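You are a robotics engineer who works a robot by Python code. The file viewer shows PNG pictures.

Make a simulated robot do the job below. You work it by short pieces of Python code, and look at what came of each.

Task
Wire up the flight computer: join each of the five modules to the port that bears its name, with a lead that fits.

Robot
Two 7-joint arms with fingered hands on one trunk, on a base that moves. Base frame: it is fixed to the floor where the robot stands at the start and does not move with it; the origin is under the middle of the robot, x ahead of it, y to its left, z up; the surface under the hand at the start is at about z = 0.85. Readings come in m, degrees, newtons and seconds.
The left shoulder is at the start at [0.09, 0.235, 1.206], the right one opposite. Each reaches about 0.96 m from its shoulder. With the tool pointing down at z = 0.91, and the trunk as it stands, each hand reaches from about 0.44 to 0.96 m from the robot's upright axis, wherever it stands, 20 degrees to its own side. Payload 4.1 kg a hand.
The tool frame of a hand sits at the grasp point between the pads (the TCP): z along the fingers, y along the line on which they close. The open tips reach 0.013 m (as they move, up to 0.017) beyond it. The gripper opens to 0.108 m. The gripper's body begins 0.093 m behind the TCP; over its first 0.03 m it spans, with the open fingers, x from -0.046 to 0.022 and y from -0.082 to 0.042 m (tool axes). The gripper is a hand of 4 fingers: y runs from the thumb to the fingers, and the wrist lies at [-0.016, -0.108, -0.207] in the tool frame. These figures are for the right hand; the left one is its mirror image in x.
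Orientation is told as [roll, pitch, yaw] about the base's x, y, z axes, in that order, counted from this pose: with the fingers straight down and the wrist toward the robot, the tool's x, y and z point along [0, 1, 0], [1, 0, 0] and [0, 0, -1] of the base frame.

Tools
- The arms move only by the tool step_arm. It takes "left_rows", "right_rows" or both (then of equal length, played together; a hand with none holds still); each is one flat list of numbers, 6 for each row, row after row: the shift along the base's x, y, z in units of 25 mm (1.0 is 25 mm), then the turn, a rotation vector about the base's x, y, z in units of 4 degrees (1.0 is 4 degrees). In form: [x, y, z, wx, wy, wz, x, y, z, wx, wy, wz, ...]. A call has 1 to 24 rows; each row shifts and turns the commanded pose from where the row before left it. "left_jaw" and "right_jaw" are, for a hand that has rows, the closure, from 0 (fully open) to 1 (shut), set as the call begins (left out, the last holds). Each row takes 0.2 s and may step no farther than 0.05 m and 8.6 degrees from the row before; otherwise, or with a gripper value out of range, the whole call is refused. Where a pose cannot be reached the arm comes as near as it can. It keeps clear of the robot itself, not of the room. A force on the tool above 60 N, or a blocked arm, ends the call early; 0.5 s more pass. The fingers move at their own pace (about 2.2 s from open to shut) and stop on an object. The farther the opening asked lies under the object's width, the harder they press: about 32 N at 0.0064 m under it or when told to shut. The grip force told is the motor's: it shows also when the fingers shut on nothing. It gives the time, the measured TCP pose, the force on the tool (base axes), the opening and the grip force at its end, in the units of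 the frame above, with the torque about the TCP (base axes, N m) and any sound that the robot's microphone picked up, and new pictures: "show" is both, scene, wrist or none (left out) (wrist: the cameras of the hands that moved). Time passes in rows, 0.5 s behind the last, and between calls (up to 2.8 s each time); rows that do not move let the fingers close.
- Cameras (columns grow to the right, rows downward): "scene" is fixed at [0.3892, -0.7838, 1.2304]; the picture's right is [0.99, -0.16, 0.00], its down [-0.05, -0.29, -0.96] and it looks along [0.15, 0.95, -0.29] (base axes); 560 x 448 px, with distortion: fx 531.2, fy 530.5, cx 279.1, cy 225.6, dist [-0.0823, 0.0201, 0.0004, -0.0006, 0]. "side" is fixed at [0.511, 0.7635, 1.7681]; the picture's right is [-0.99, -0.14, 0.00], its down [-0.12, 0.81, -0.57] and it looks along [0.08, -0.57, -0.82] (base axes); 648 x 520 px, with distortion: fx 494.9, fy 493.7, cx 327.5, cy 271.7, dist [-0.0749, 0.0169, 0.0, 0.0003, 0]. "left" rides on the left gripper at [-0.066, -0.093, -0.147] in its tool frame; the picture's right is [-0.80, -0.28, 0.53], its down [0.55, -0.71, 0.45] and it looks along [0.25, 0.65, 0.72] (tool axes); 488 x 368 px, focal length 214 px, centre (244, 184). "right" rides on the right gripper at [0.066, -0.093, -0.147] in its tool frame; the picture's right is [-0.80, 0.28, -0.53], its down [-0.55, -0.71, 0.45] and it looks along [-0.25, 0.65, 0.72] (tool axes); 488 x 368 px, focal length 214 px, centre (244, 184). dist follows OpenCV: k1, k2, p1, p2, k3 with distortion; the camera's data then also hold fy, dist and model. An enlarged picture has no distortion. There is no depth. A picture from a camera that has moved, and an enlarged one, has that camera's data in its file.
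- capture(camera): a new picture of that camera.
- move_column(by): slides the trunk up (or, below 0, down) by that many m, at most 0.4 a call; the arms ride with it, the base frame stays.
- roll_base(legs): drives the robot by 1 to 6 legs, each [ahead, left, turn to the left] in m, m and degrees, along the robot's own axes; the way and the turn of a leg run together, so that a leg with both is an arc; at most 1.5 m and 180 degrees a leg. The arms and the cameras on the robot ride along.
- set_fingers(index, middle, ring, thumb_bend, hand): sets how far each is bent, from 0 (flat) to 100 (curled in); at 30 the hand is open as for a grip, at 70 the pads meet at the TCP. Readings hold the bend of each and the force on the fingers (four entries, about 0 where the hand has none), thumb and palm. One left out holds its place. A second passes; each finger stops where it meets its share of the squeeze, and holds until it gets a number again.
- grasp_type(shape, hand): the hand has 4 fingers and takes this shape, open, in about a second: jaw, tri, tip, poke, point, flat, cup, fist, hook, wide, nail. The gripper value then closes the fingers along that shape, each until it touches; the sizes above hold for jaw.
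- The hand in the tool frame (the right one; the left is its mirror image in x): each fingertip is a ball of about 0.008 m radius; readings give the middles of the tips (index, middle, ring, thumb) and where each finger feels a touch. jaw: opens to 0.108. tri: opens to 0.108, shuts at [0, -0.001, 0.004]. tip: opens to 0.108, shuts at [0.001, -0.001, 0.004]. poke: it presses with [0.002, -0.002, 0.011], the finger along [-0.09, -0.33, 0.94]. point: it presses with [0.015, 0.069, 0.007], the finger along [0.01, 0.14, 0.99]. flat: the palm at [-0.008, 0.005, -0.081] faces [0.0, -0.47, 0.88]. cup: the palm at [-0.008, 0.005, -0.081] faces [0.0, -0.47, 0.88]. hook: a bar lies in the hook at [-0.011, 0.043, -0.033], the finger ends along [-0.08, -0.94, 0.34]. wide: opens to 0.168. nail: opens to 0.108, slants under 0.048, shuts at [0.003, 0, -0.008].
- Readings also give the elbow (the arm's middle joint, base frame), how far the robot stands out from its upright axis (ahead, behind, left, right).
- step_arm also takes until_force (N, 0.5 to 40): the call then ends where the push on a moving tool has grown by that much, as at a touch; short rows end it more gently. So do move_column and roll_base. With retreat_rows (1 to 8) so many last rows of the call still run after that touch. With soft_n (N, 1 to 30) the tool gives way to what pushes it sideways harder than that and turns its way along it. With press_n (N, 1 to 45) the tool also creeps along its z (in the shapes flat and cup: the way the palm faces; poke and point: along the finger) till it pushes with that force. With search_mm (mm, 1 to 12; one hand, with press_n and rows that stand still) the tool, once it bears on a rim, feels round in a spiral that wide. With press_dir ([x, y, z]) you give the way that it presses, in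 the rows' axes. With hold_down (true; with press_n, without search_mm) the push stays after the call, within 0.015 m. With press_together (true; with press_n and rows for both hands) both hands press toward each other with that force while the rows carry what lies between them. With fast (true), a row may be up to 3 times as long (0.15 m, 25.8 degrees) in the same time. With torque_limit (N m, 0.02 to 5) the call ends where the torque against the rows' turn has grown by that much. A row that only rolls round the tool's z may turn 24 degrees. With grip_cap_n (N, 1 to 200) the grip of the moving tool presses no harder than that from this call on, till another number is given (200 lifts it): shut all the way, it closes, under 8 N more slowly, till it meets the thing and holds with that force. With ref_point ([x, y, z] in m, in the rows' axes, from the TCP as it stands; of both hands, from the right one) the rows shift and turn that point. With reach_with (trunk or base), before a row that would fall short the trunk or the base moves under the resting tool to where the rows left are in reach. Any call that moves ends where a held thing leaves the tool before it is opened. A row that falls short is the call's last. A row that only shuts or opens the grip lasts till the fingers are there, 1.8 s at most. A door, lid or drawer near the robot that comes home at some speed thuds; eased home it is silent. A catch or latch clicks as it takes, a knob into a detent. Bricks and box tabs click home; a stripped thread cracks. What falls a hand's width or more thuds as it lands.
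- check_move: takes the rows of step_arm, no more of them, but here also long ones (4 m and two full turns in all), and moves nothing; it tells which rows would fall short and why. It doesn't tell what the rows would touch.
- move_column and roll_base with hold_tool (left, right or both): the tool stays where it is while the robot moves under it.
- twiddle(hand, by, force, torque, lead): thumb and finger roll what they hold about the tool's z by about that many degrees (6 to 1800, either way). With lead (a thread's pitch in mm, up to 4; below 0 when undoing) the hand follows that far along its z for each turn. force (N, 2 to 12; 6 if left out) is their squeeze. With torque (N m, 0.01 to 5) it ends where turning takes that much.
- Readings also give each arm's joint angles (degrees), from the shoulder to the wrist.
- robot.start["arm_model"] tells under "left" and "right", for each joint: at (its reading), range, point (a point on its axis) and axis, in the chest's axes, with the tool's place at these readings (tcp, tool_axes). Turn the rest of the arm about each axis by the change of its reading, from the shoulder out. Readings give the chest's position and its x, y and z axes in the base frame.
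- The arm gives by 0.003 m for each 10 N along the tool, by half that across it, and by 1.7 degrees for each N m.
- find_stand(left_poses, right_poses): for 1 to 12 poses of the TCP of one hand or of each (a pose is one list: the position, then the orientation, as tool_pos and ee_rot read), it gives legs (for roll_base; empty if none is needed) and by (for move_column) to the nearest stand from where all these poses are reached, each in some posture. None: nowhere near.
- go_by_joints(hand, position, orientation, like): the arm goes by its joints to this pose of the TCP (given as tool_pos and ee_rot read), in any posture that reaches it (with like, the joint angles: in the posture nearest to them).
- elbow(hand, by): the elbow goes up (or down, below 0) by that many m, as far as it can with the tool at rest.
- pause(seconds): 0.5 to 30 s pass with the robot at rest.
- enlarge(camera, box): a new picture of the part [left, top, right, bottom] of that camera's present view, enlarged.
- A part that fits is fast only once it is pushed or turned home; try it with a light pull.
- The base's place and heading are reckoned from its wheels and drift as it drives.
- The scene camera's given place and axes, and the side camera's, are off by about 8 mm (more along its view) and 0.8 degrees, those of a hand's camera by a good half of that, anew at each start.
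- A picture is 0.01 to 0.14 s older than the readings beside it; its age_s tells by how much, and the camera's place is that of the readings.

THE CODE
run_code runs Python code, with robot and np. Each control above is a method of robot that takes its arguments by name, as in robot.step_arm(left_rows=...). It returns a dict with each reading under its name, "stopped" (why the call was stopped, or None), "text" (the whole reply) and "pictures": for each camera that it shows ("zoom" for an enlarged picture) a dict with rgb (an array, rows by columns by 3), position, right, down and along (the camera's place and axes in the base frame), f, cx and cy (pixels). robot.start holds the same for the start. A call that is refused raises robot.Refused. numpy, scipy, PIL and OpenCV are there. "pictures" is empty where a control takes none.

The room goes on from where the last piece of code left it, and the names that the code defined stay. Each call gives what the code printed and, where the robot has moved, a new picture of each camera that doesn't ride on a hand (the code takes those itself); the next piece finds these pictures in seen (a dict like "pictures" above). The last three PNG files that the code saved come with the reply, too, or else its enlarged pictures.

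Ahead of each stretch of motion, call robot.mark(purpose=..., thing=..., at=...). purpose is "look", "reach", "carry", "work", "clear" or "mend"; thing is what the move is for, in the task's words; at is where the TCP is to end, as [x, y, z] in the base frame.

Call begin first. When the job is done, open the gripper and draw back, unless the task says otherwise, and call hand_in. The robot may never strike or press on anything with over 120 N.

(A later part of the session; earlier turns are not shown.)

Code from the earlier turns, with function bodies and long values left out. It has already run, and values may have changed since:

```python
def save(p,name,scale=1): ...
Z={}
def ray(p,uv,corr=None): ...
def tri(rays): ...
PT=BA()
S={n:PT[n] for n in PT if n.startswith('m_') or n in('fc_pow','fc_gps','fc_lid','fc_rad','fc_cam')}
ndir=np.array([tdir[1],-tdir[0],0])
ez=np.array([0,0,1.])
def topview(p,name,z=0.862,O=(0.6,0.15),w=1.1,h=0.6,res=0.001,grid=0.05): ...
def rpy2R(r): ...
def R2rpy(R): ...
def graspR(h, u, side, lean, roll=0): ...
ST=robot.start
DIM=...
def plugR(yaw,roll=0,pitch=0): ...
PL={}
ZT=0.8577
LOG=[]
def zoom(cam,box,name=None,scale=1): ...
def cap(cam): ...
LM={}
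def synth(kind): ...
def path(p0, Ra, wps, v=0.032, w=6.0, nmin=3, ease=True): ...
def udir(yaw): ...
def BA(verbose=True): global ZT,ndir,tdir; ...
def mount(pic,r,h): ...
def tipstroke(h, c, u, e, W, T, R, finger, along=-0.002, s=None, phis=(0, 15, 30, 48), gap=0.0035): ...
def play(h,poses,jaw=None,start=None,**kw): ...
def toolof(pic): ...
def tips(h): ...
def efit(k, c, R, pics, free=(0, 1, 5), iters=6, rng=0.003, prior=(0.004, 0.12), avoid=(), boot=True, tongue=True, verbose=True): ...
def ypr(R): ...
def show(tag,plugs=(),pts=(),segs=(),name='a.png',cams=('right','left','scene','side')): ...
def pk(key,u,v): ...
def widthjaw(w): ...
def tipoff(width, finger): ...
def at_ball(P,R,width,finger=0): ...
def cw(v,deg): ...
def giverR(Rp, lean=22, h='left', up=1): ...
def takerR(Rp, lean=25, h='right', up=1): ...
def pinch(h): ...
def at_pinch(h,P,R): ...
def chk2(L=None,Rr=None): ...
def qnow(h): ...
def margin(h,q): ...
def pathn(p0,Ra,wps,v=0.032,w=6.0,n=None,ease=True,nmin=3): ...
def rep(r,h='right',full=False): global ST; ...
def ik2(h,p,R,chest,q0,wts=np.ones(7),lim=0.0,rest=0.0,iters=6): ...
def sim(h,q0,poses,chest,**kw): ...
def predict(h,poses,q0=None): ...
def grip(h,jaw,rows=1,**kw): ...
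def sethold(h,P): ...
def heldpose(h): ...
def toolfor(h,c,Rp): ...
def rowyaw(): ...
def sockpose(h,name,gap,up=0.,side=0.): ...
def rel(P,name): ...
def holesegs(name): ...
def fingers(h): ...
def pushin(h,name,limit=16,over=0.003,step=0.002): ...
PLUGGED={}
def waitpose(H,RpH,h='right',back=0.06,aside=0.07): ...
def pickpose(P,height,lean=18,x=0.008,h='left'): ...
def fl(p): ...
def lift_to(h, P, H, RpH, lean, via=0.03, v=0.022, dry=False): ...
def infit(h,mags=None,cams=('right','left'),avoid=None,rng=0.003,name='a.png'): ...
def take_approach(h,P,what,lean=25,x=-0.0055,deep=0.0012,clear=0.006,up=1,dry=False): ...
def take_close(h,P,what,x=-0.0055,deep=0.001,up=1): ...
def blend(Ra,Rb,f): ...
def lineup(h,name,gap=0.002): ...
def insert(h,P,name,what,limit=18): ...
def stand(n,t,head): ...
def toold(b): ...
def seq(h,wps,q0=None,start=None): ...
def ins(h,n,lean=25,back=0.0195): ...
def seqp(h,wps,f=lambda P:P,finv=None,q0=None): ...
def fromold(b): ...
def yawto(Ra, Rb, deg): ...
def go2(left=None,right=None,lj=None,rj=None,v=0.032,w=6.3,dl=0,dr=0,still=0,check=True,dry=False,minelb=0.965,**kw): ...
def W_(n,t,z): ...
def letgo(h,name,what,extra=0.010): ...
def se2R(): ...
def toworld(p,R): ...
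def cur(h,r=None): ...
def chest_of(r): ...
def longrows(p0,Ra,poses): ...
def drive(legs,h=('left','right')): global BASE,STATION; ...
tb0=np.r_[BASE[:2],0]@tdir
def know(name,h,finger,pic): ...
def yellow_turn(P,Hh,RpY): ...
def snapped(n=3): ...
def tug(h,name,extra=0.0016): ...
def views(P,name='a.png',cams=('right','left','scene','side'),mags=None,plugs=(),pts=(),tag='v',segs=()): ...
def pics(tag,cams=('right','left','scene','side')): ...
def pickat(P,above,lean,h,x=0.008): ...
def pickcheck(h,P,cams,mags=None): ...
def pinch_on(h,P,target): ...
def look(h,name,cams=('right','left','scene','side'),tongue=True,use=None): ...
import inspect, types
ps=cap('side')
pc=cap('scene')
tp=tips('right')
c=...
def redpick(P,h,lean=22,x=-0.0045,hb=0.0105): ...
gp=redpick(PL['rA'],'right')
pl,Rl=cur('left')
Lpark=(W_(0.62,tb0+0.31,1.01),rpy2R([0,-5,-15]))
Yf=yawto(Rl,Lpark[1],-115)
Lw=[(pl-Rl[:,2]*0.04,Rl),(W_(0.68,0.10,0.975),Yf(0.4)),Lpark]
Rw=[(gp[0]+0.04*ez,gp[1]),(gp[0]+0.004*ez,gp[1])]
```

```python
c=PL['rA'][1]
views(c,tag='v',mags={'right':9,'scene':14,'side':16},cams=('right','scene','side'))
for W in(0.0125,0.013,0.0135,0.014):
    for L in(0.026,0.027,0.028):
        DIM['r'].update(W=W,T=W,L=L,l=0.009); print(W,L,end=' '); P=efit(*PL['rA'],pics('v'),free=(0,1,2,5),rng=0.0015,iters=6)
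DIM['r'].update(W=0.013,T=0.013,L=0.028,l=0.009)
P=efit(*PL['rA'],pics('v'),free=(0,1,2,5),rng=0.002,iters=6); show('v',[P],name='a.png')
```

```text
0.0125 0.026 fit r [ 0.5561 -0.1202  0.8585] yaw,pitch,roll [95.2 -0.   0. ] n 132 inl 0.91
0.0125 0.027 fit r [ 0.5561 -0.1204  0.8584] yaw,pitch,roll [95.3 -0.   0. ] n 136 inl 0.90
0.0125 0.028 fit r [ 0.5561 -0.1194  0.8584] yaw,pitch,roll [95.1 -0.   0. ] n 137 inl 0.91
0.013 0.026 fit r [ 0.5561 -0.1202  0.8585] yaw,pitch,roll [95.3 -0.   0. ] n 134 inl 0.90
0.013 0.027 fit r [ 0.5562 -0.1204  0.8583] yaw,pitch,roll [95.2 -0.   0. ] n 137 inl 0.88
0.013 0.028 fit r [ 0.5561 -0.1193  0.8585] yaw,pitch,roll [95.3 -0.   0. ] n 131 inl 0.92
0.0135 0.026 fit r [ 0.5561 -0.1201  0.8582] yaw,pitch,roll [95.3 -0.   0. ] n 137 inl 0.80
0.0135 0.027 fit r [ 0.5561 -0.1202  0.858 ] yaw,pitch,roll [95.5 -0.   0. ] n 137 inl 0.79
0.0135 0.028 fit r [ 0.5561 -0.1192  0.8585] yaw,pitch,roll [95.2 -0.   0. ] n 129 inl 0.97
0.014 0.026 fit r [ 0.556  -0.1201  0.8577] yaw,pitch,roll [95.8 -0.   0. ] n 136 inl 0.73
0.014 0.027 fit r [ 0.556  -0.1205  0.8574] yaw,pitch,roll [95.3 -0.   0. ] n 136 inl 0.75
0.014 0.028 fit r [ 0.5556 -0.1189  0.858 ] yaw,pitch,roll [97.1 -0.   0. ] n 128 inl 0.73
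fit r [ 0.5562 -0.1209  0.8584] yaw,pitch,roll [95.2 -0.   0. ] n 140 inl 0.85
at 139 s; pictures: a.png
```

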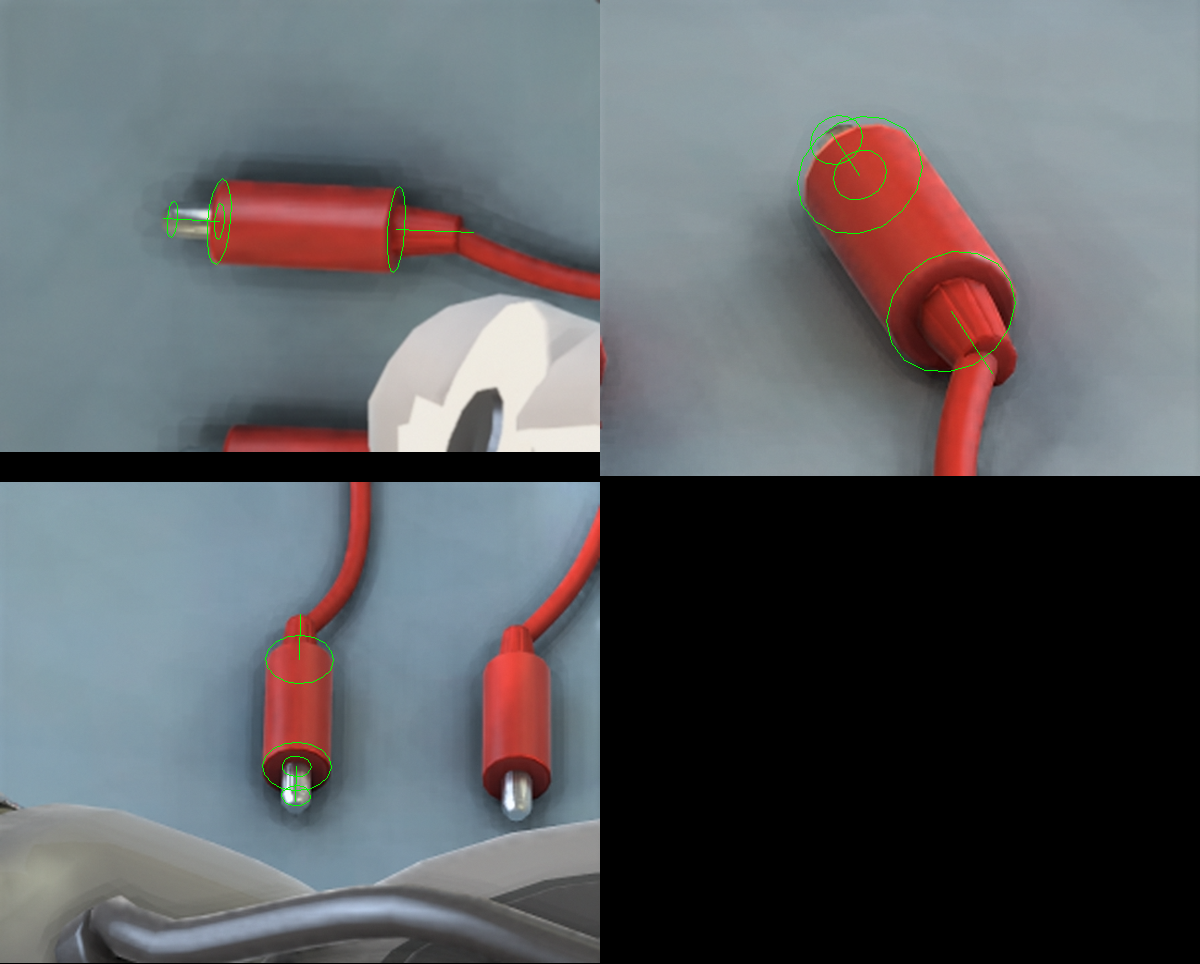

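```python
DIM['r'].update(W=0.013,T=0.013,L=0.0275,l=0.0097)
PL['rA']=efit(*PL['rA'],pics('v'),free=(0,1,2,5),rng=0.002,iters=6)
def redpick(P,h,lean=22,x=-0.0045,hb=0.0105):
    k,c,Rp=P; u=Rp[:,0].copy(); u[2]=0; R=graspR(h,u,'i',lean); q=c+u*x; q[2]=c[2]-0.0065+hb
    return at_pinch(h,q,R)
gp=redpick(PL['rA'],'right',hb=0.0125)
letgo('left','fc_lid','yellow lead, second plug'); LM.pop('fc_lid',None)
pl,Rl=cur('left')
Lpark=(W_(0.62,tb0+0.31,1.01),rpy2R([0,0,-8]))
Yf=yawto(Rl,Lpark[1],-108)
Lw=[(pl-Rl[:,2]*0.04,Rl),(W_(0.68,0.10,0.975),Yf(0.4)),Lpark]
Rw=[(gp[0]+0.04*ez,gp[1]),gp]
robot.mark(purpose='reach',thing='red lead, first plug',at=fl(gp[0]))
go2(Lw,Rw,rj=widthjaw(0.024),v=dict(left=[0.018,0.03,0.03],right=[0.028,0.011]))
PA=pickcheck('right',PL['rA'],('right','scene','side'))
views(S['fc_lid']-0.015*ndir,tag='j',plugs=[PLUGGED['fc_lid']],mags={'scene':10,'side':12,'left':6,'right':6},name='b.png')
```

```text
fit r [ 0.5562 -0.1208  0.8584] yaw,pitch,roll [95.2 -0.   0. ] n 135 inl 0.87
t 141.8 left pos [0.7775 0.1841 0.8864] rot [-26.3, 0.2, 99.7] F [-0.1, 0.5, -0.1] T [-0.02, 0.02, -0.01] w 0.0255 grip 0.2 ff 0.0 0.1 elb z 1.1839
    left_mean force : [0.91, -0.19, 0.22]
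    right_mean force : [-0.13, 0.04, -0.21]
   predict left 22 [  90.   89.  -95.  111.  -97.   41. -149.] elb 1.189 err 0.0 margin 16
   predict right 22 [  70.   66.  -86.  133. -149.   58.  -67.] elb 1.196 err 0.0 margin 9
t 147.2 left pos [0.5737 0.3255 1.0102] rot [0.3, -0.1, -7.3] F [0.1, 0.1, -0.5] T [0.04, -0.01, 0.03] w 0.0248 grip 0.0 ff 0.1 0.0 elb z 1.3125
t 147.2 right pos [ 0.5599 -0.1228  0.8651] rot [22.1, 0.2, 5.3] F [0.3, 0.1, 0.5] T [-0.01, 0.01, 0.01] w 0.0216 grip 0.0 ff 0.1 0.1 elb z 1.1926
   err left [-3.6  0.5 -0.4] deg [ 0.4  -0.    0.45] q [88.5, 89.7, -92.4, 112.9, -98.8, 42.4, -147.0]
   err right [ 2.5  1.2 -2.3] deg [ 0.26  0.06 -0.14] q [68.3, 66.0, -84.5, 132.8, -148.9, 58.5, -68.0]
fit r [ 0.5564 -0.1211  0.858 ] yaw,pitch,roll [95.4 -0.   0. ] n 119 inl 0.88
right balls in plug frame [[-2.7, -22.4, 3.1], [-3.8, 16.1, 5.3]] middle [-3.3 -3.2  4.2]
at 147 s; pictures: scene, side, a.png, b.png
```

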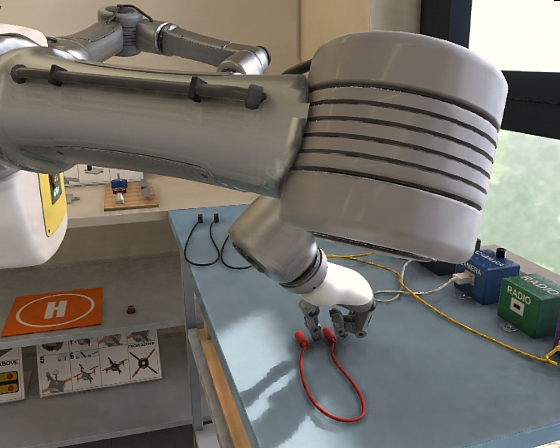

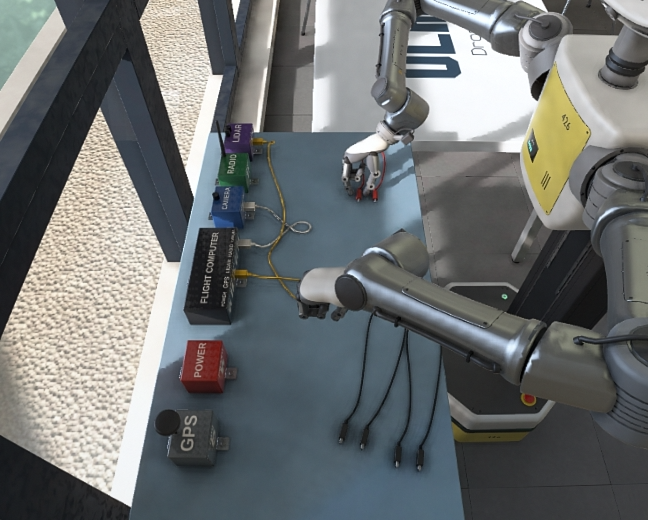

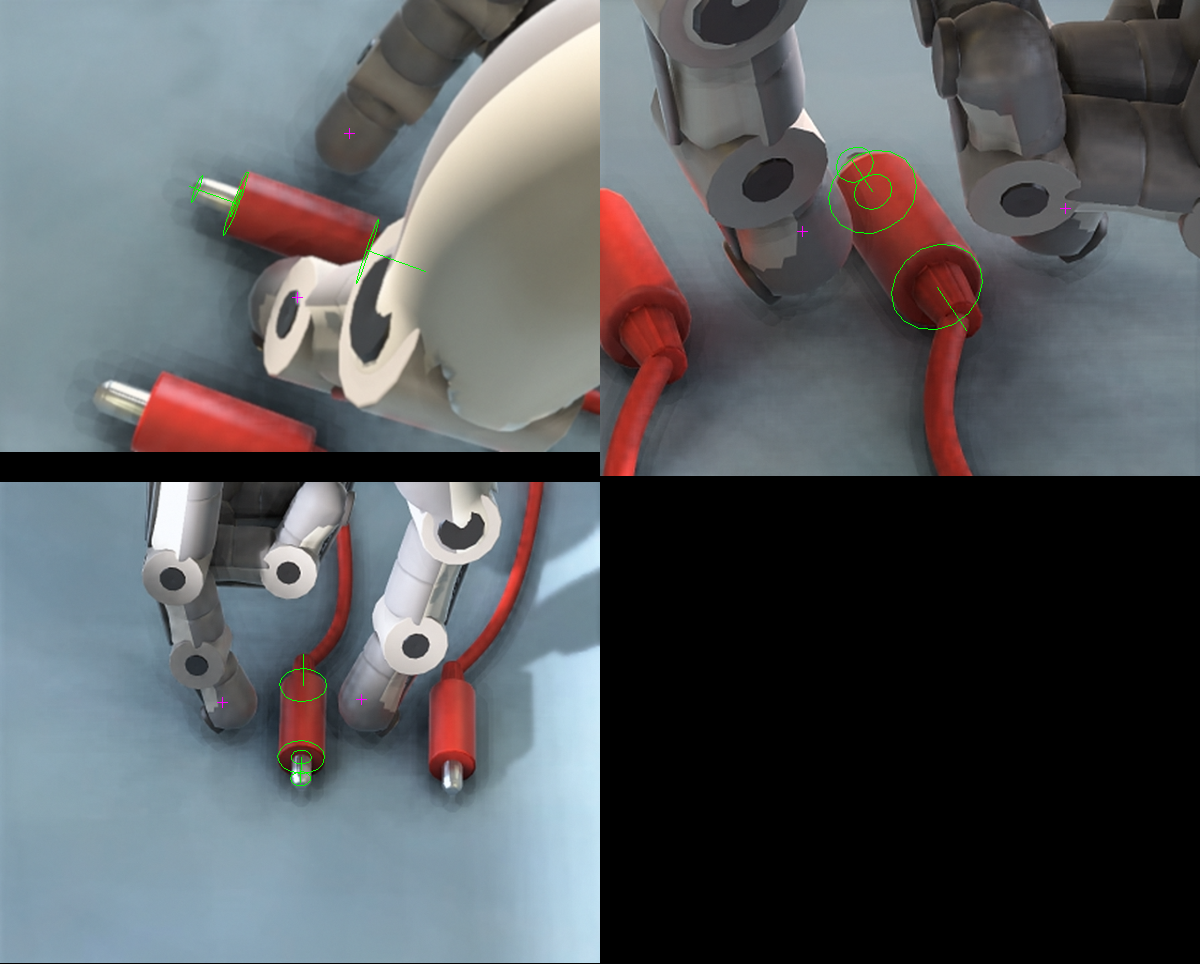

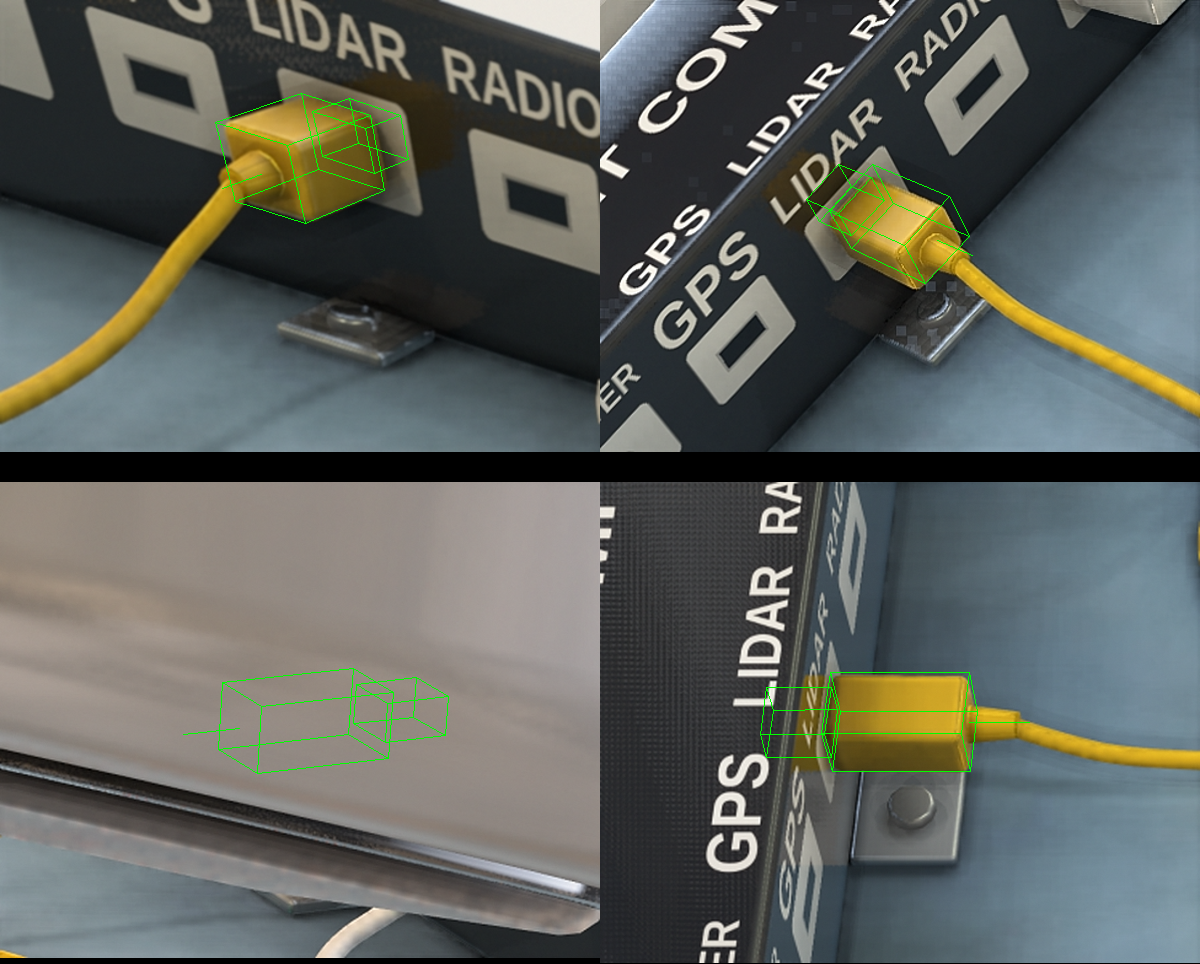

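```python
r=pinch_on('right',PA,[-0.0042,-0.0012,0.0034])
PA=pickcheck('right',PA,('right','scene','side'))
```

```text
t 148.7 right pos [ 0.5562 -0.1231  0.8681] rot [22.2, 0.0, 5.3] F [1.6, 0.0, 8.2] T [0.02, 0.03, 0.02] w 0.0031 grip 28.6 ff 22.1 24.0 elb z 1.1912
    left_mean force : [0.06, -0.2, -0.04]
    right_mean force : [0.25, -0.26, 2.66]
    right_touch : [[-0.0026, 0.0036, 0.0097], None, None, [-0.0024, -0.0053, 0.0083]]
Traceback (most recent call last):
  File "code83", line 1, in <module>
    r=pinch_on('right',PA,[-0.0042,-0.0012,0.0034])
  File "code70", line 6, in pinch_on
    T_=DIM[P[0]]['T']; assert T_-0.0085<r[h+'_width']<T_+0.001 and r[h+'_finger_force']>10
                              ^^^^^^^^^^^^^^^^^^^^^^^^^^^^^^^^^^^^^^^^^^^^^^^^^^^^^^^^^^^^
AssertionError
at 149 s; pictures: scene, side
```

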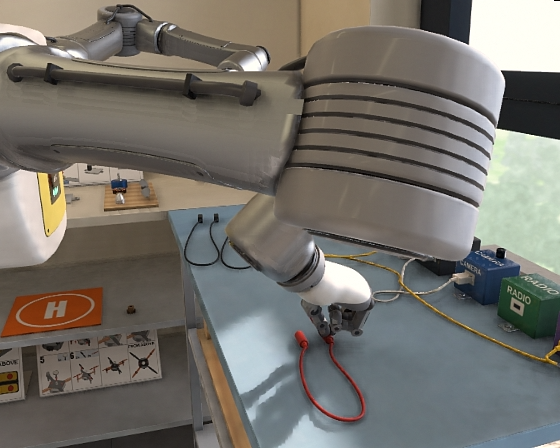

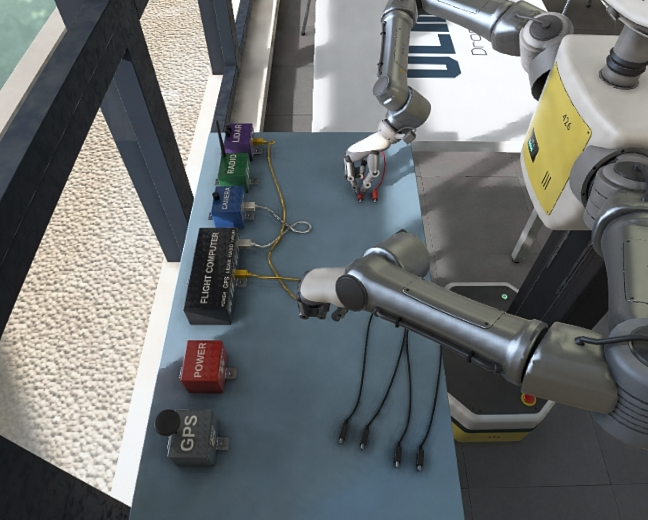

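```python
PA2=pickcheck('right',PA,('right','scene','side'),mags={'right':5,'scene':13,'side':16})
print(np.array(ST['right_fingertips'])); print(ST['text'])
for x in LOG[-3:]: print({k:x[k] for k in x if k.startswith('right') and ('finger' in k or 'bend' in k)})
```

```text
fit r [ 0.5554 -0.1194  0.8581] yaw,pitch,roll [96. -0.  0.] n 39 inl 0.92
right balls in plug frame [[-3.2, -3.4, 8.9], [-3.3, 7.8, 9.8]] middle [-3.2  2.2  9.4]
[[ 0.002   0.0048  0.0028]
 [-0.0095 -0.0035 -0.0563]
 [-0.0268 -0.0081 -0.0648]
 [ 0.0021 -0.0064  0.0018]]
clock: 148.7
left_tool_pos: [0.5745, 0.3271, 1.0104]
left_ee_rot: [0.3, -0.2, -7.3]
left_contact_force: [1.0, -0.5, -0.2]
left_mean force: [0.06, -0.2, -0.04]
left_wrist_torque: [-0.02, 0.01, 0.02]
left_width: 0.0248
left_finger_force: 0.1
left_shape: tip
left_bend: [61.0, 93.0, 95.0, 61.0]
left_finger forces: [0.0, 0.1, 0.0, 0.0, 0.0, 0.0]
left_fingertips: [[0.0004, 0.0192, 0.0038], [0.01, -0.004, -0.0514], [0.0268, -0.0067, -0.0599], [0.0015, -0.0202, 0.0037]]
left_joint angles: [88.5, 89.7, -92.4, 112.9, -98.8, 42.4, -147.0]
left_elbow: [0.2055, 0.5318, 1.3171]
right_tool_pos: [0.5562, -0.1231, 0.8681]
right_ee_rot: [22.2, 0.0, 5.3]
right_contact_force: [1.6, 0.0, 8.2]
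right_mean force: [0.25, -0.26, 2.66]
right_wrist_torque: [0.02, 0.03, 0.02]
right_width: 0.0031
right_finger_force: 28.6
right_shape: tip
right_bend: [71.0, 96.0, 98.0, 68.0]
right_finger forces: [22.1, 0.0, 0.1, 0.1, 24.0, 0.1]
right_fingertips: [[0.002, 0.0048, 0.0028], [-0.0095, -0.0035, -0.0563], [-0.0268, -0.0081, -0.0648], [0.0021, -0.0064, 0.0018]]
right_touch: [[-0.0026, 0.0036, 0.0097], -, -, [-0.0024, -0.0053, 0.0083]]
right_joint angles: [68.2, 66.4, -84.3, 133.4, -148.9, 58.6, -67.8]
right_elbow: [0.4824, -0.5318, 1.1912]
right joints allow a turn about the tool's z of: [300.0, -160.0]
trunk travel left (down, up): [-0.7, 0.24]
robot x, y, heading: [0.0613, -0.0681, 8.9]
stands out: [0.619, 0.289, 0.657, 0.597]
chest position: [0.0627, -0.0682, 1.1952]
chest axes: [[0.9878, 0.1559, -0.0027], [-0.1559, 0.9878, -0.0009], [0.0026, 0.0013, 1.0]]
{'right_finger_force': 0.0, 'right_bend': [60.0, 93.0, 95.0, 59.0], 'right_finger forces': [0.0, 0.1, 0.0, 0.1, 0.1, 0.0], 'right_fingertips': [[0.0, 0.0206, 0.004], [-0.0095, -0.0034, -0.0521], [-0.027, -0.0081, -0.0596], [-0.0011, -0.0224, 0.0032]]}
{'right_finger_force': 0.0, 'right_bend': [61.0, 93.0, 95.0, 61.0], 'right_finger forces': [0.1, 0.0, 0.0, 0.0, 0.1, 0.1], 'right_fingertips': [[-0.0004, 0.0193, 0.005], [-0.0092, -0.0042, -0.0495], [-0.027, -0.0081, -0.0596], [-0.0008, -0.0192, 0.0024]]}
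{'right_finger_force': 28.6, 'right_bend': [71.0, 96.0, 98.0, 68.0], 'right_finger forces': [22.1, 0.0, 0.1, 0.1, 24.0, 0.1], 'right_fingertips': [[0.002, 0.0048, 0.0028], [-0.0095, -0.0035, -0.0563], [-0.0268, -0.0081, -0.0648], [0.0021, -0.0064, 0.0018]]}
at 149 s; pictures: a.png
```

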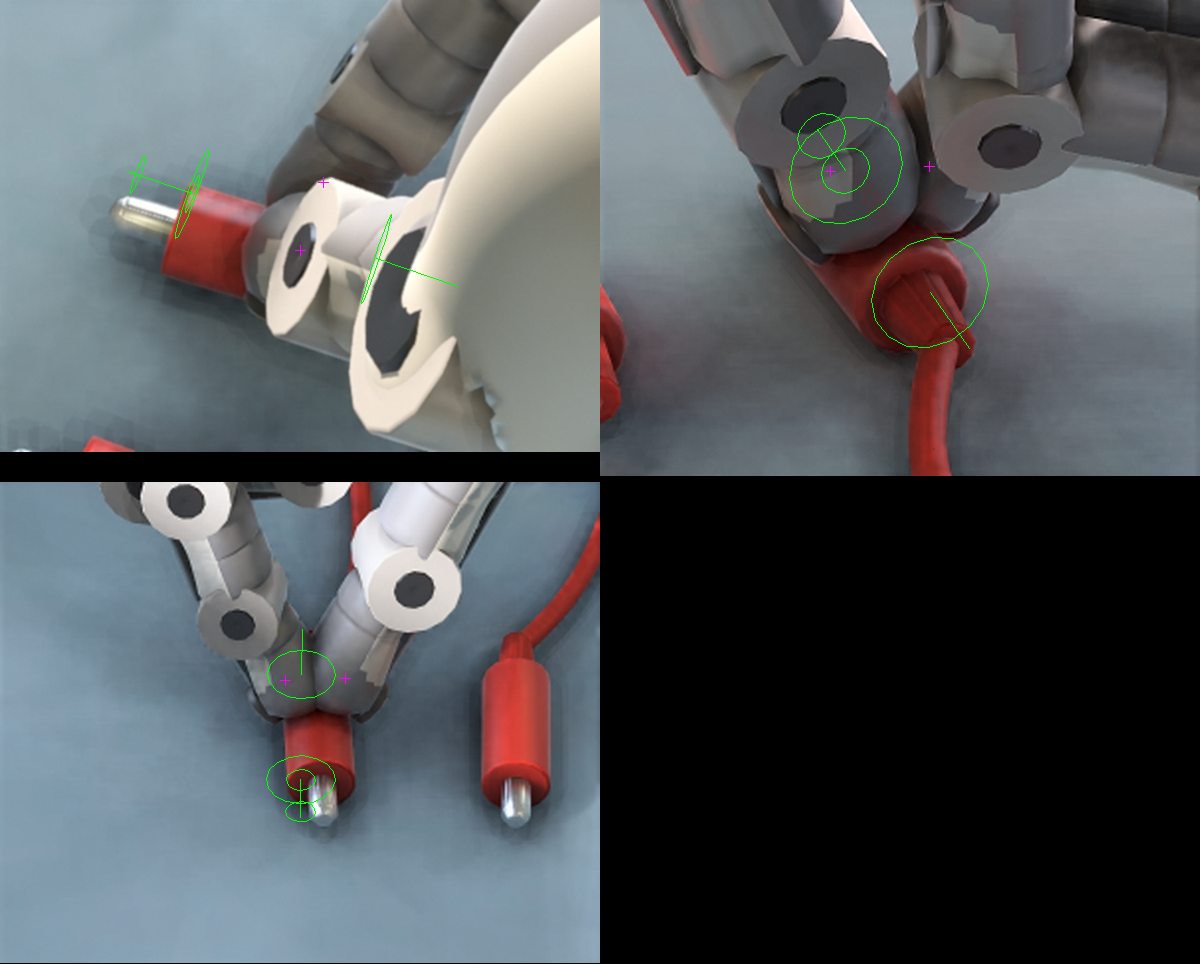

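```python
def insN(h,n,lean,back=0.019):
    R=takerR(plugR(rowyaw()),lean,h); return (S[n]-back*ndir-R@np.array([0.003 if h=='right' else -0.003,0,-0.005]),R)
import re
for h,n,tbs in(('right','fc_pow',(0.12,0.16,0.2,0.24)),('left','m_pow',(0.12,0.2,0.24)),('right','m_pow',(0.25,))):
  for tb in tbs:
    f=toold(stand(0.05,tb,8.5)); out=[]
    for lean in(0,6,12,18):
        P=insN(h,n,lean); P=(P[0]+0.006*ndir,P[1]); P=f(P)
        p0,Ra=cur(h); mid=(P[0]-0.12*ndir+0.06*ez,yawto(Ra,P[1],-90 if h=='right' else 107)(0.6))
        t=chk2(**{('Rr' if h=='right' else 'L'):[mid,(P[0]-0.03*ndir,P[1]),P]})
        out.append('%d:%s'%(lean,'OK' if 'short' not in t else re.findall(r'row \d[^;\n]{0,60}',t)[-1:]))
    print(h,n,tb,out)
print(t)
```

```text
right fc_pow 0.12 ["0:['row 2, 3 (row 2: the arm is stretched']", "6:['row 3 (row 3: joint 4 at its end (1 is at the shoulder)']", "12:['row 3 (row 3: joint 4 at its end (1 is at the shoulder)']", '18:OK']
right fc_pow 0.16 ["0:['row 3 (row 3: joint 4 at its end (1 is at the shoulder)']", '6:OK', '12:OK', '18:OK']
right fc_pow 0.2 ['0:OK', '6:OK', '12:OK', '18:OK']
right fc_pow 0.24 ['0:OK', '6:OK', '12:OK', '18:OK']
left m_pow 0.12 ['0:OK', '6:OK', '12:OK', '18:OK']
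left m_pow 0.2 ['0:OK', '6:OK', '12:OK', '18:OK']
left m_pow 0.24 ['0:OK', '6:OK', '12:OK', '18:OK']
right m_pow 0.25 ["0:['row 2, 3 (row 2: joint 4 at its end (1 is at the shoulder)']", "6:['row 3 (row 3: joint 4 at its end (1 is at the shoulder)']", "12:['row 3 (row 3: the arm is stretched']", '18:OK']
every row is in reach
at 149 s; pictures: scene, side
```

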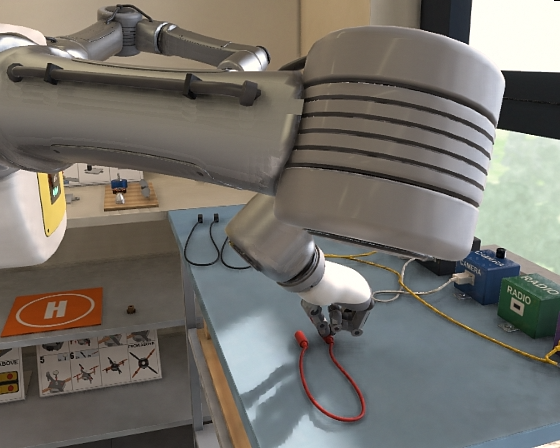

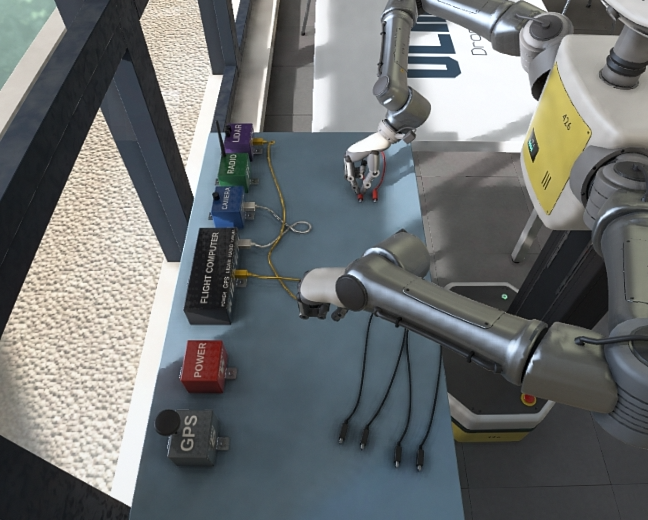

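```python
p,R=cur('right'); Rn=graspR('right',udir(95.5),'i',4)
up=(np.array([0.552,-0.1245,0.893]),Rn)
robot.mark(purpose='mend',thing='red lead, first plug: the fingertip pinch slid over it; change to the nail pinch',at=fl(up[0]))
go2(right=[(p+0.012*ez,R),up],rj=widthjaw(0.024),v=[0.008,0.02],dr=1)
r=rep(robot.grasp_type(shape='nail',hand='right'),'right'); print(r['right_fingertips'],r['right_bend'])
views(PA[1],tag='v',mags={'right':3,'scene':7,'side':10},cams=('right','scene','side'),pts=list(tips('right')))
```

```text
predict right 8 [  79.   57.  -86.  132. -137.   79.  -75.] elb 1.193 err 0.0 margin 10
t 151.9 right pos [ 0.554  -0.1232  0.888 ] rot [3.9, -0.1, 5.8] F [-0.4, -0.2, 0.1] T [0.0, 0.03, -0.01] w 0.0238 grip 0.1 ff 0.0 0.1 elb z 1.2229
   err right [ 1.2 -0.9 -4.9] deg [ 0.02 -0.15  0.09] q [78.6, 57.0, -86.3, 132.8, -137.8, 79.2, -74.5]
t 152.8 right pos [ 0.5542 -0.1231  0.888 ] rot [4.0, 0.0, 5.7] F [-0.5, 0.4, 0.3] T [0.01, 0.0, 0.01] w 0.1054 grip 0.0 ff 0.1 0.0 elb z 1.2229
[[0.0001, 0.0611, 0.0026], [-0.0098, -0.0037, -0.0508], [-0.0279, -0.008, -0.0599], [-0.0073, -0.0607, 0.0022]] [30.0, 93.0, 95.0, 31.0]
at 153 s; pictures: scene, side, a.png
```

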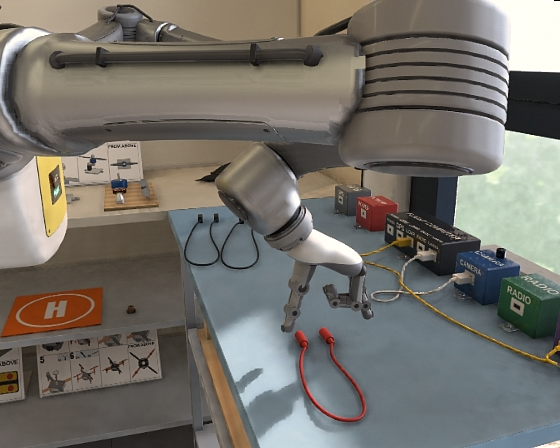

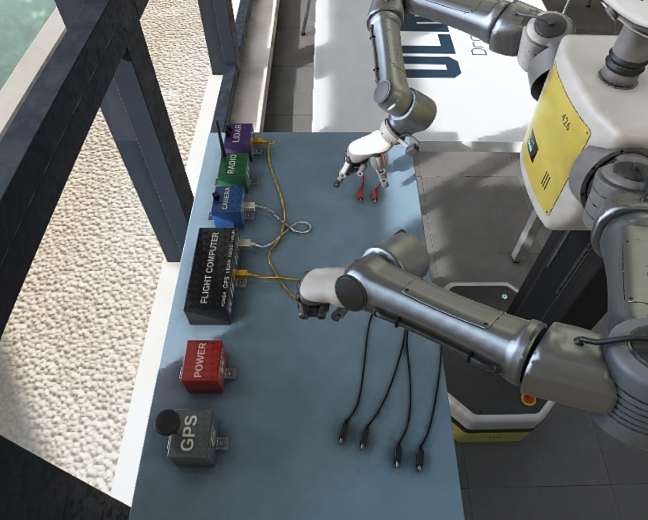

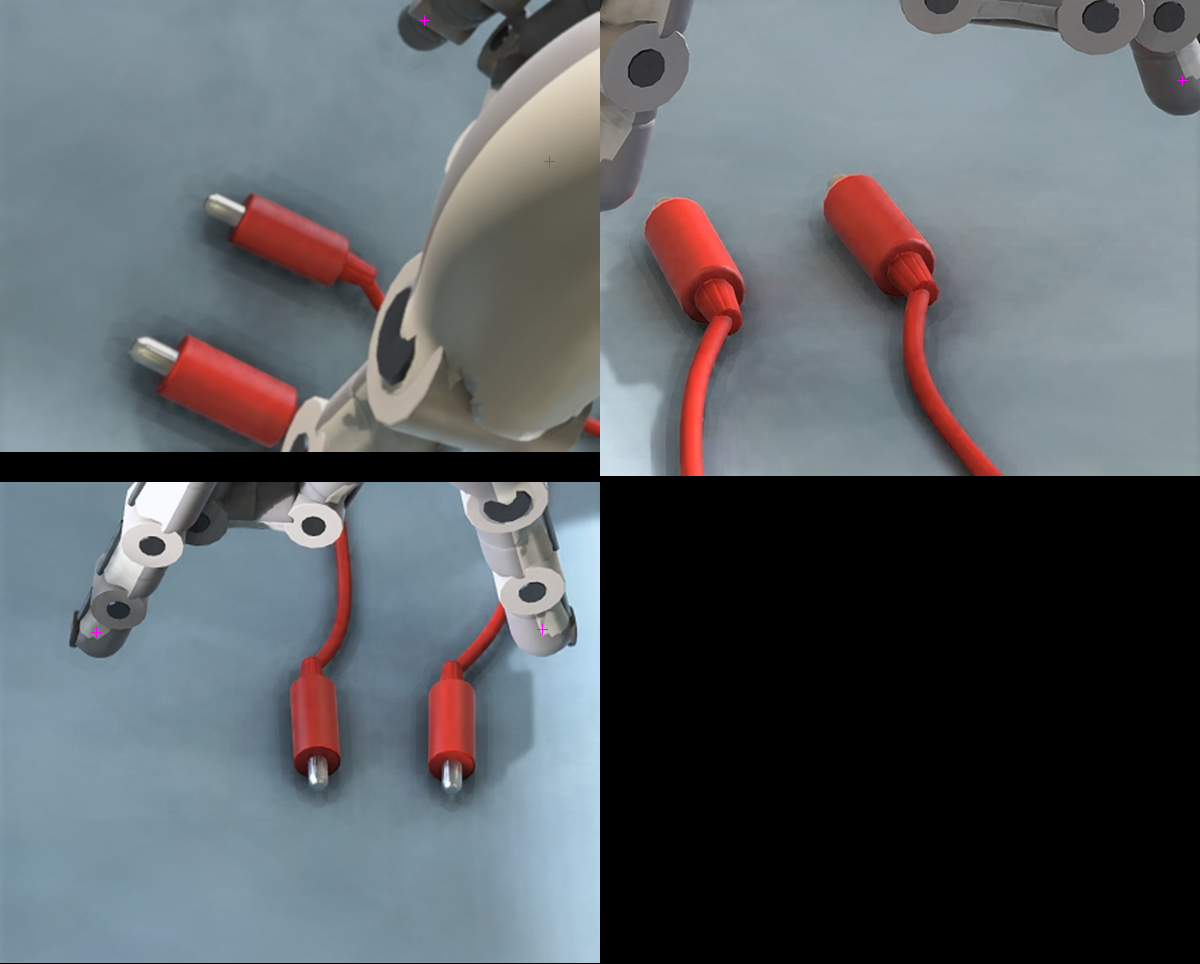

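```python
c=PA[1]+np.array([-0.004,0,0])
views(c,tag='v',mags={'right':4,'scene':12,'side':14},cams=('right','scene','side'))
PA=efit('r',c,plugR(97),pics('v'),free=(0,1,2,5),rng=0.003,iters=8); show('v',[PA],name='b.png')
def nailpose(P,h,zt,lean=4,x=-0.004):
    k,c,Rp=P; u=Rp[:,0].copy(); u[2]=0; R=graspR(h,u,'i',lean); q=c+u*x; q[2]=c[2]-0.0065+zt
    off=R@np.array([0.003 if h=='right' else -0.003,0,-0.005]); off[2]=0
    return (q-off,R)
pre=nailpose(PA,'right',0.024)
robot.mark(purpose='reach',thing='red lead, first plug',at=fl(nailpose(PA,'right',0.002)[0]))
go2(right=[pre],rj=widthjaw(0.022),v=0.003,still=1)
print(ST['right_fingertips'],ST['right_bend'])
views(PA[1]+0.012*ez,tag='v',mags={'right':3.5,'scene':8,'side':12},cams=('right','scene','side'),pts=list(tips('right')[[0,3]]))
```

```text
fit r [ 0.5527 -0.1205  0.8574] yaw,pitch,roll [98. -0.  0.] n 141 inl 0.82
   predict right 8 [  77.   57.  -88.  132. -140.   76.  -77.] elb 1.212 err 0.0 margin 12
t 154.9 right pos [ 0.5551 -0.1235  0.8767] rot [3.7, 0.3, 8.2] F [-0.2, 0.5, -0.8] T [0.01, 0.0, -0.02] w 0.0214 grip 0.1 ff 0.0 0.0 elb z 1.2148
   err right [-0.1  1.1  0.5] deg [-0.25  0.04  0.09] q [77.6, 57.2, -87.5, 132.1, -139.5, 76.7, -76.6]
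[[0.0013, 0.0172, -0.0078], [-0.0101, -0.0037, -0.0521], [-0.0279, -0.008, -0.0599], [-0.0005, -0.0188, -0.0086]] [71.0, 93.0, 95.0, 31.0]
at 155 s; pictures: scene, side, b.png, a.png
```

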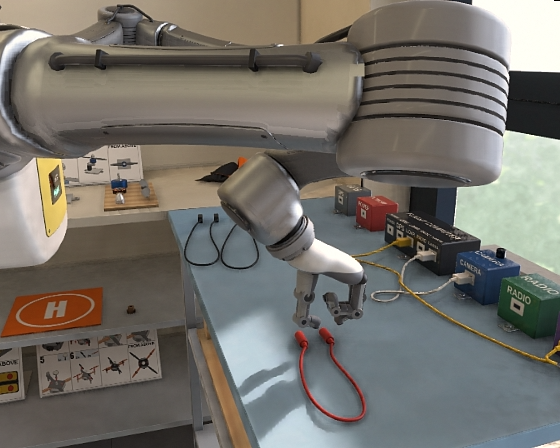

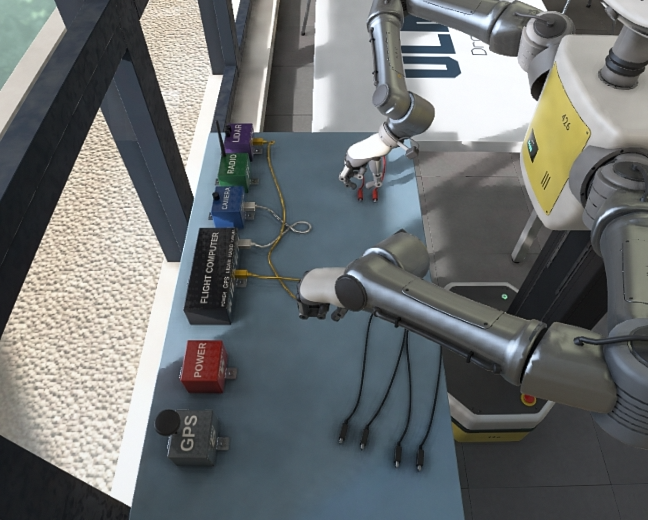

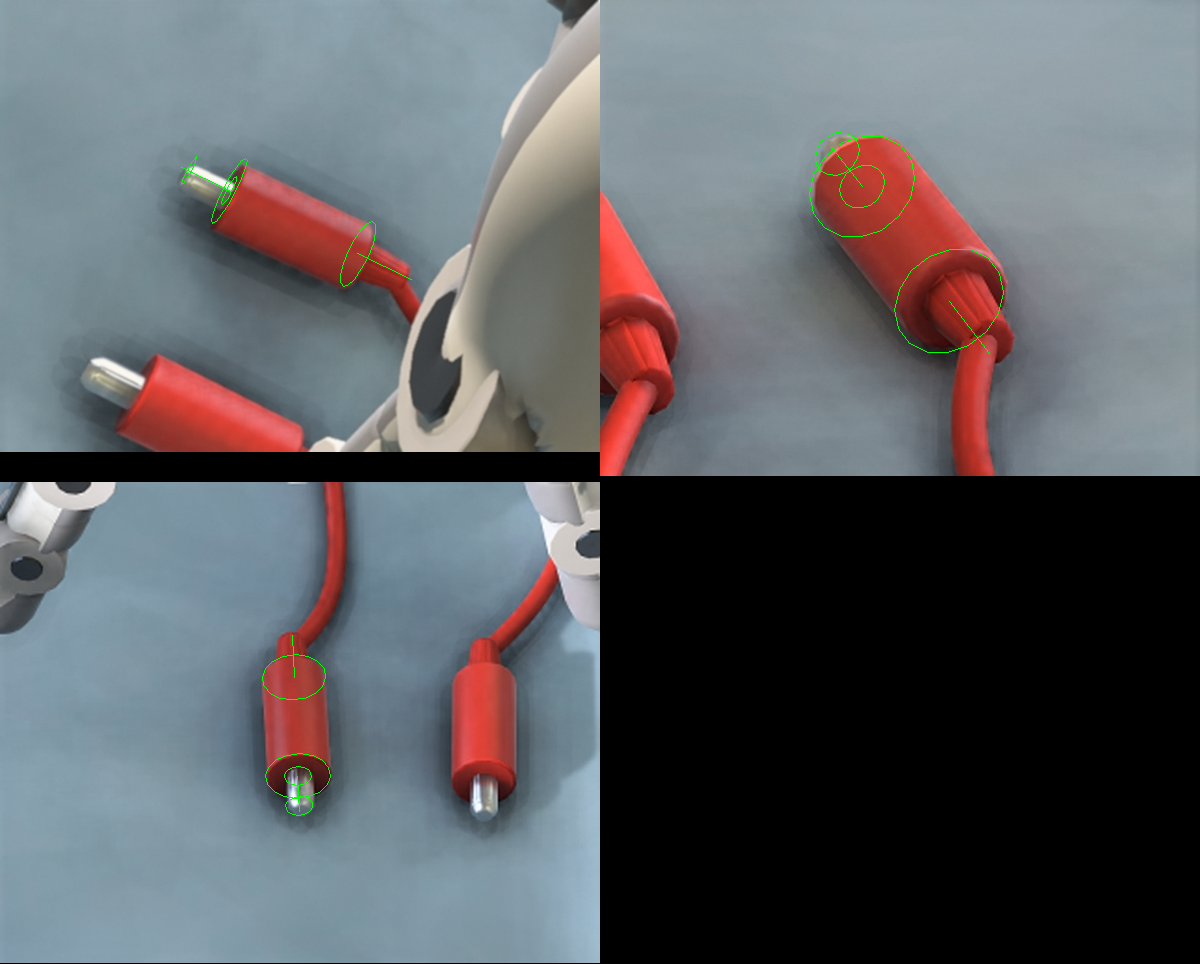

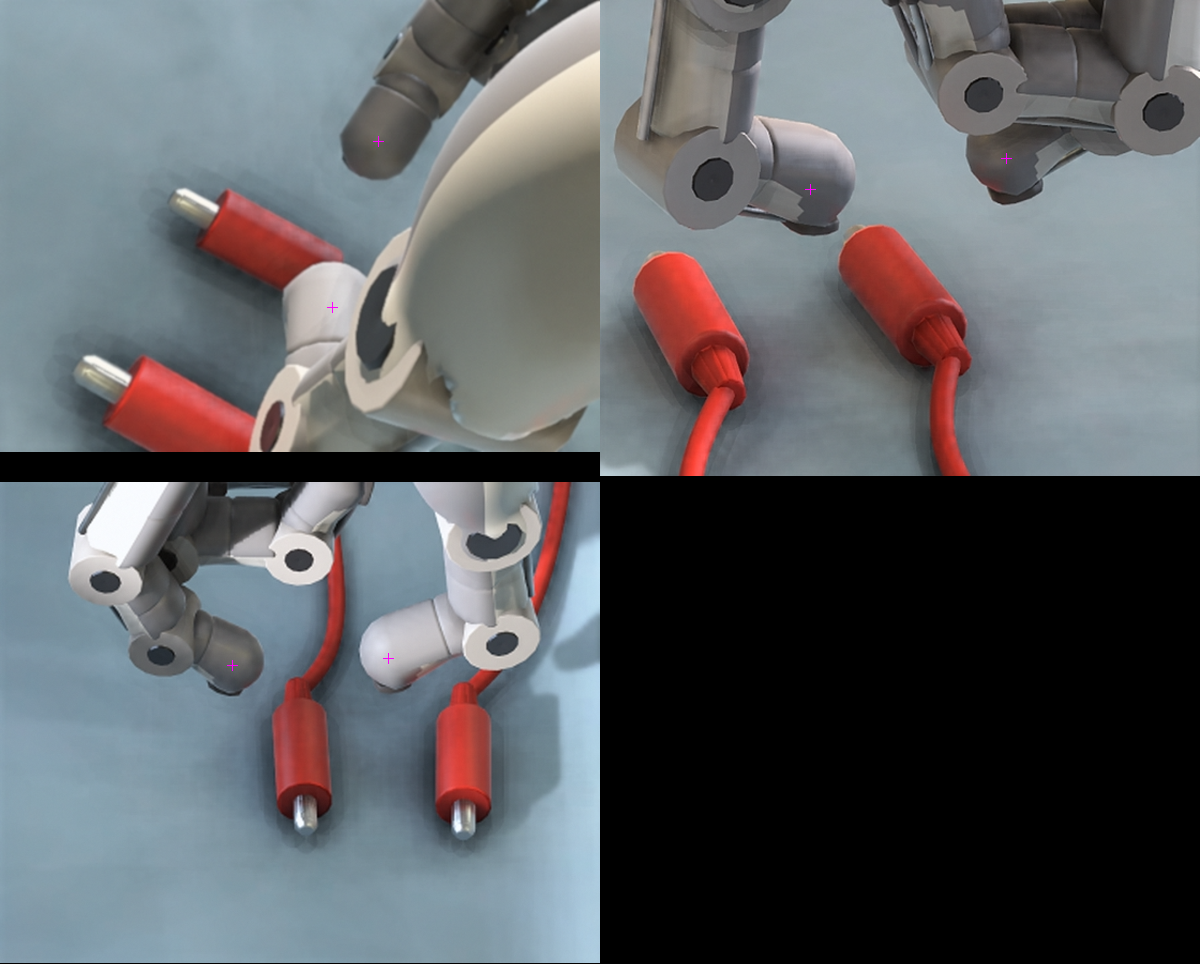

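```python
p,R=cur('right')
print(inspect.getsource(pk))
def tool(P): return np.round(R.T@(P-p)*1000,1)
for nm,obs in dict(thumbIP=[('v_right',272,425),('v_side',502,644)],indexDIP=[('v_right',392,50),('v_side',160,656)],thumbMP=[('v_right',375,320),('v_side',495,542)]).items():
    o=tri([pk(*a) for a in obs]); o=o[0] if isinstance(o,tuple) else o; print(nm,tool(o))
def atx(r_,x):
    o,d=r_; s=(x-R[:,0]@(o-p))/(R[:,0]@d); return tool(o+s*d)
for x in(-0.008,-0.011,-0.014): print('thumb -x disc',x,atx(pk('v_scene',712,180),x))
for x in(0.008,0.011,0.014): print('thumb +x disc',x,atx(pk('v_side',502,644),x),'index',atx(pk('v_side',160,656),x),'PIP',atx(pk('v_side',104,581),x))
views(tips('right')[[0,3]].mean(0),tag='f',mags={'right':3,'scene':8,'side':12,'left':8},pts=list(tips('right')[[0,3]]))
c=PL['rB'][1]; views(c,tag='w',mags={'right':4,'scene':12,'side':14},cams=('right','scene','side'),name='b.png')
PB=efit('r',c,plugR(96),pics('w'),free=(0,1,2,5),rng=0.003,iters=8,avoid=fingers('right')); show('w',[PB],name='b.png')
```

```text
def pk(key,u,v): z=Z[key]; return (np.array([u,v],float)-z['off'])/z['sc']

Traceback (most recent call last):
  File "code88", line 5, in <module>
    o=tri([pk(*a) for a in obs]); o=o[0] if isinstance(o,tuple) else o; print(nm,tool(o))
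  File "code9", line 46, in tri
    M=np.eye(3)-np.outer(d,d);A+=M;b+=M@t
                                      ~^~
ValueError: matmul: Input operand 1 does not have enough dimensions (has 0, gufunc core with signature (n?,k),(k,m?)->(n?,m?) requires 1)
at 155 s; pictures: none, as the robot has not moved
```

```python
p,R=cur('right')
def rk(k,u,v): return ray(Z[k],pk(k,u,v))
def tool(P): return np.round(R.T@(P-p)*1000,1)
for nm,obs in dict(thumbIP=[('v_right',272,425),('v_side',502,644)],indexDIP=[('v_right',392,50),('v_side',160,656)],thumbMP=[('v_right',375,320),('v_side',495,542)]).items():
    o=tri([rk(*a) for a in obs]); o=o[0] if isinstance(o,tuple) else o; print(nm,tool(o))
def atx(r_,x):
    o,d=r_; s=(x-R[:,0]@(o-p))/(R[:,0]@d); return tool(o+s*d)
for x in(-0.008,-0.011,-0.014): print('thumb -x disc',x,atx(rk('v_scene',712,180),x))
for x in(0.008,0.011,0.014): print('thumb +x disc',x,atx(rk('v_side',502,644),x),'index',atx(rk('v_side',160,656),x),'PIP',atx(rk('v_side',104,581),x))
views(tips('right')[[0,3]].mean(0),tag='f',mags={'right':3,'scene':8,'side':12,'left':8},pts=list(tips('right')[[0,3]]))
c=PL['rB'][1]; views(c,tag='w',mags={'right':4,'scene':12,'side':14},cams=('right','scene','side'),name='b.png')
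PB=efit('r',c,plugR(96),pics('w'),free=(0,1,2,5),rng=0.003,iters=8,avoid=fingers('right')); show('w',[PB],name='b.png')
```

```text
thumbIP [  6.9 -44.1 -19.2]
indexDIP [  7.3  33.9 -14.7]
thumbMP [ 13.2 -39.6 -53.8]
thumb -x disc -0.008 [ -8.  -39.  -17.9]
thumb -x disc -0.011 [-11.  -40.1 -19.8]
thumb -x disc -0.014 [-14.  -41.2 -21.7]
thumb +x disc 0.008 [  8.  -43.7 -20.4] index [  8.   34.4 -16.4] PIP [  8.   47.7 -38.5]
thumb +x disc 0.011 [ 11.  -43.3 -23. ] index [ 11.   34.5 -19. ] PIP [ 11.   47.8 -41. ]
thumb +x disc 0.014 [ 14.  -43.  -25.6] index [ 14.   34.7 -21.6] PIP [ 14.   47.9 -43.6]
no view left
fit r [ 0.515  -0.1244  0.8575] yaw,pitch,roll [96.4 -0.   0. ] n 139 inl 0.73
at 155 s; pictures: a.png, b.png
```

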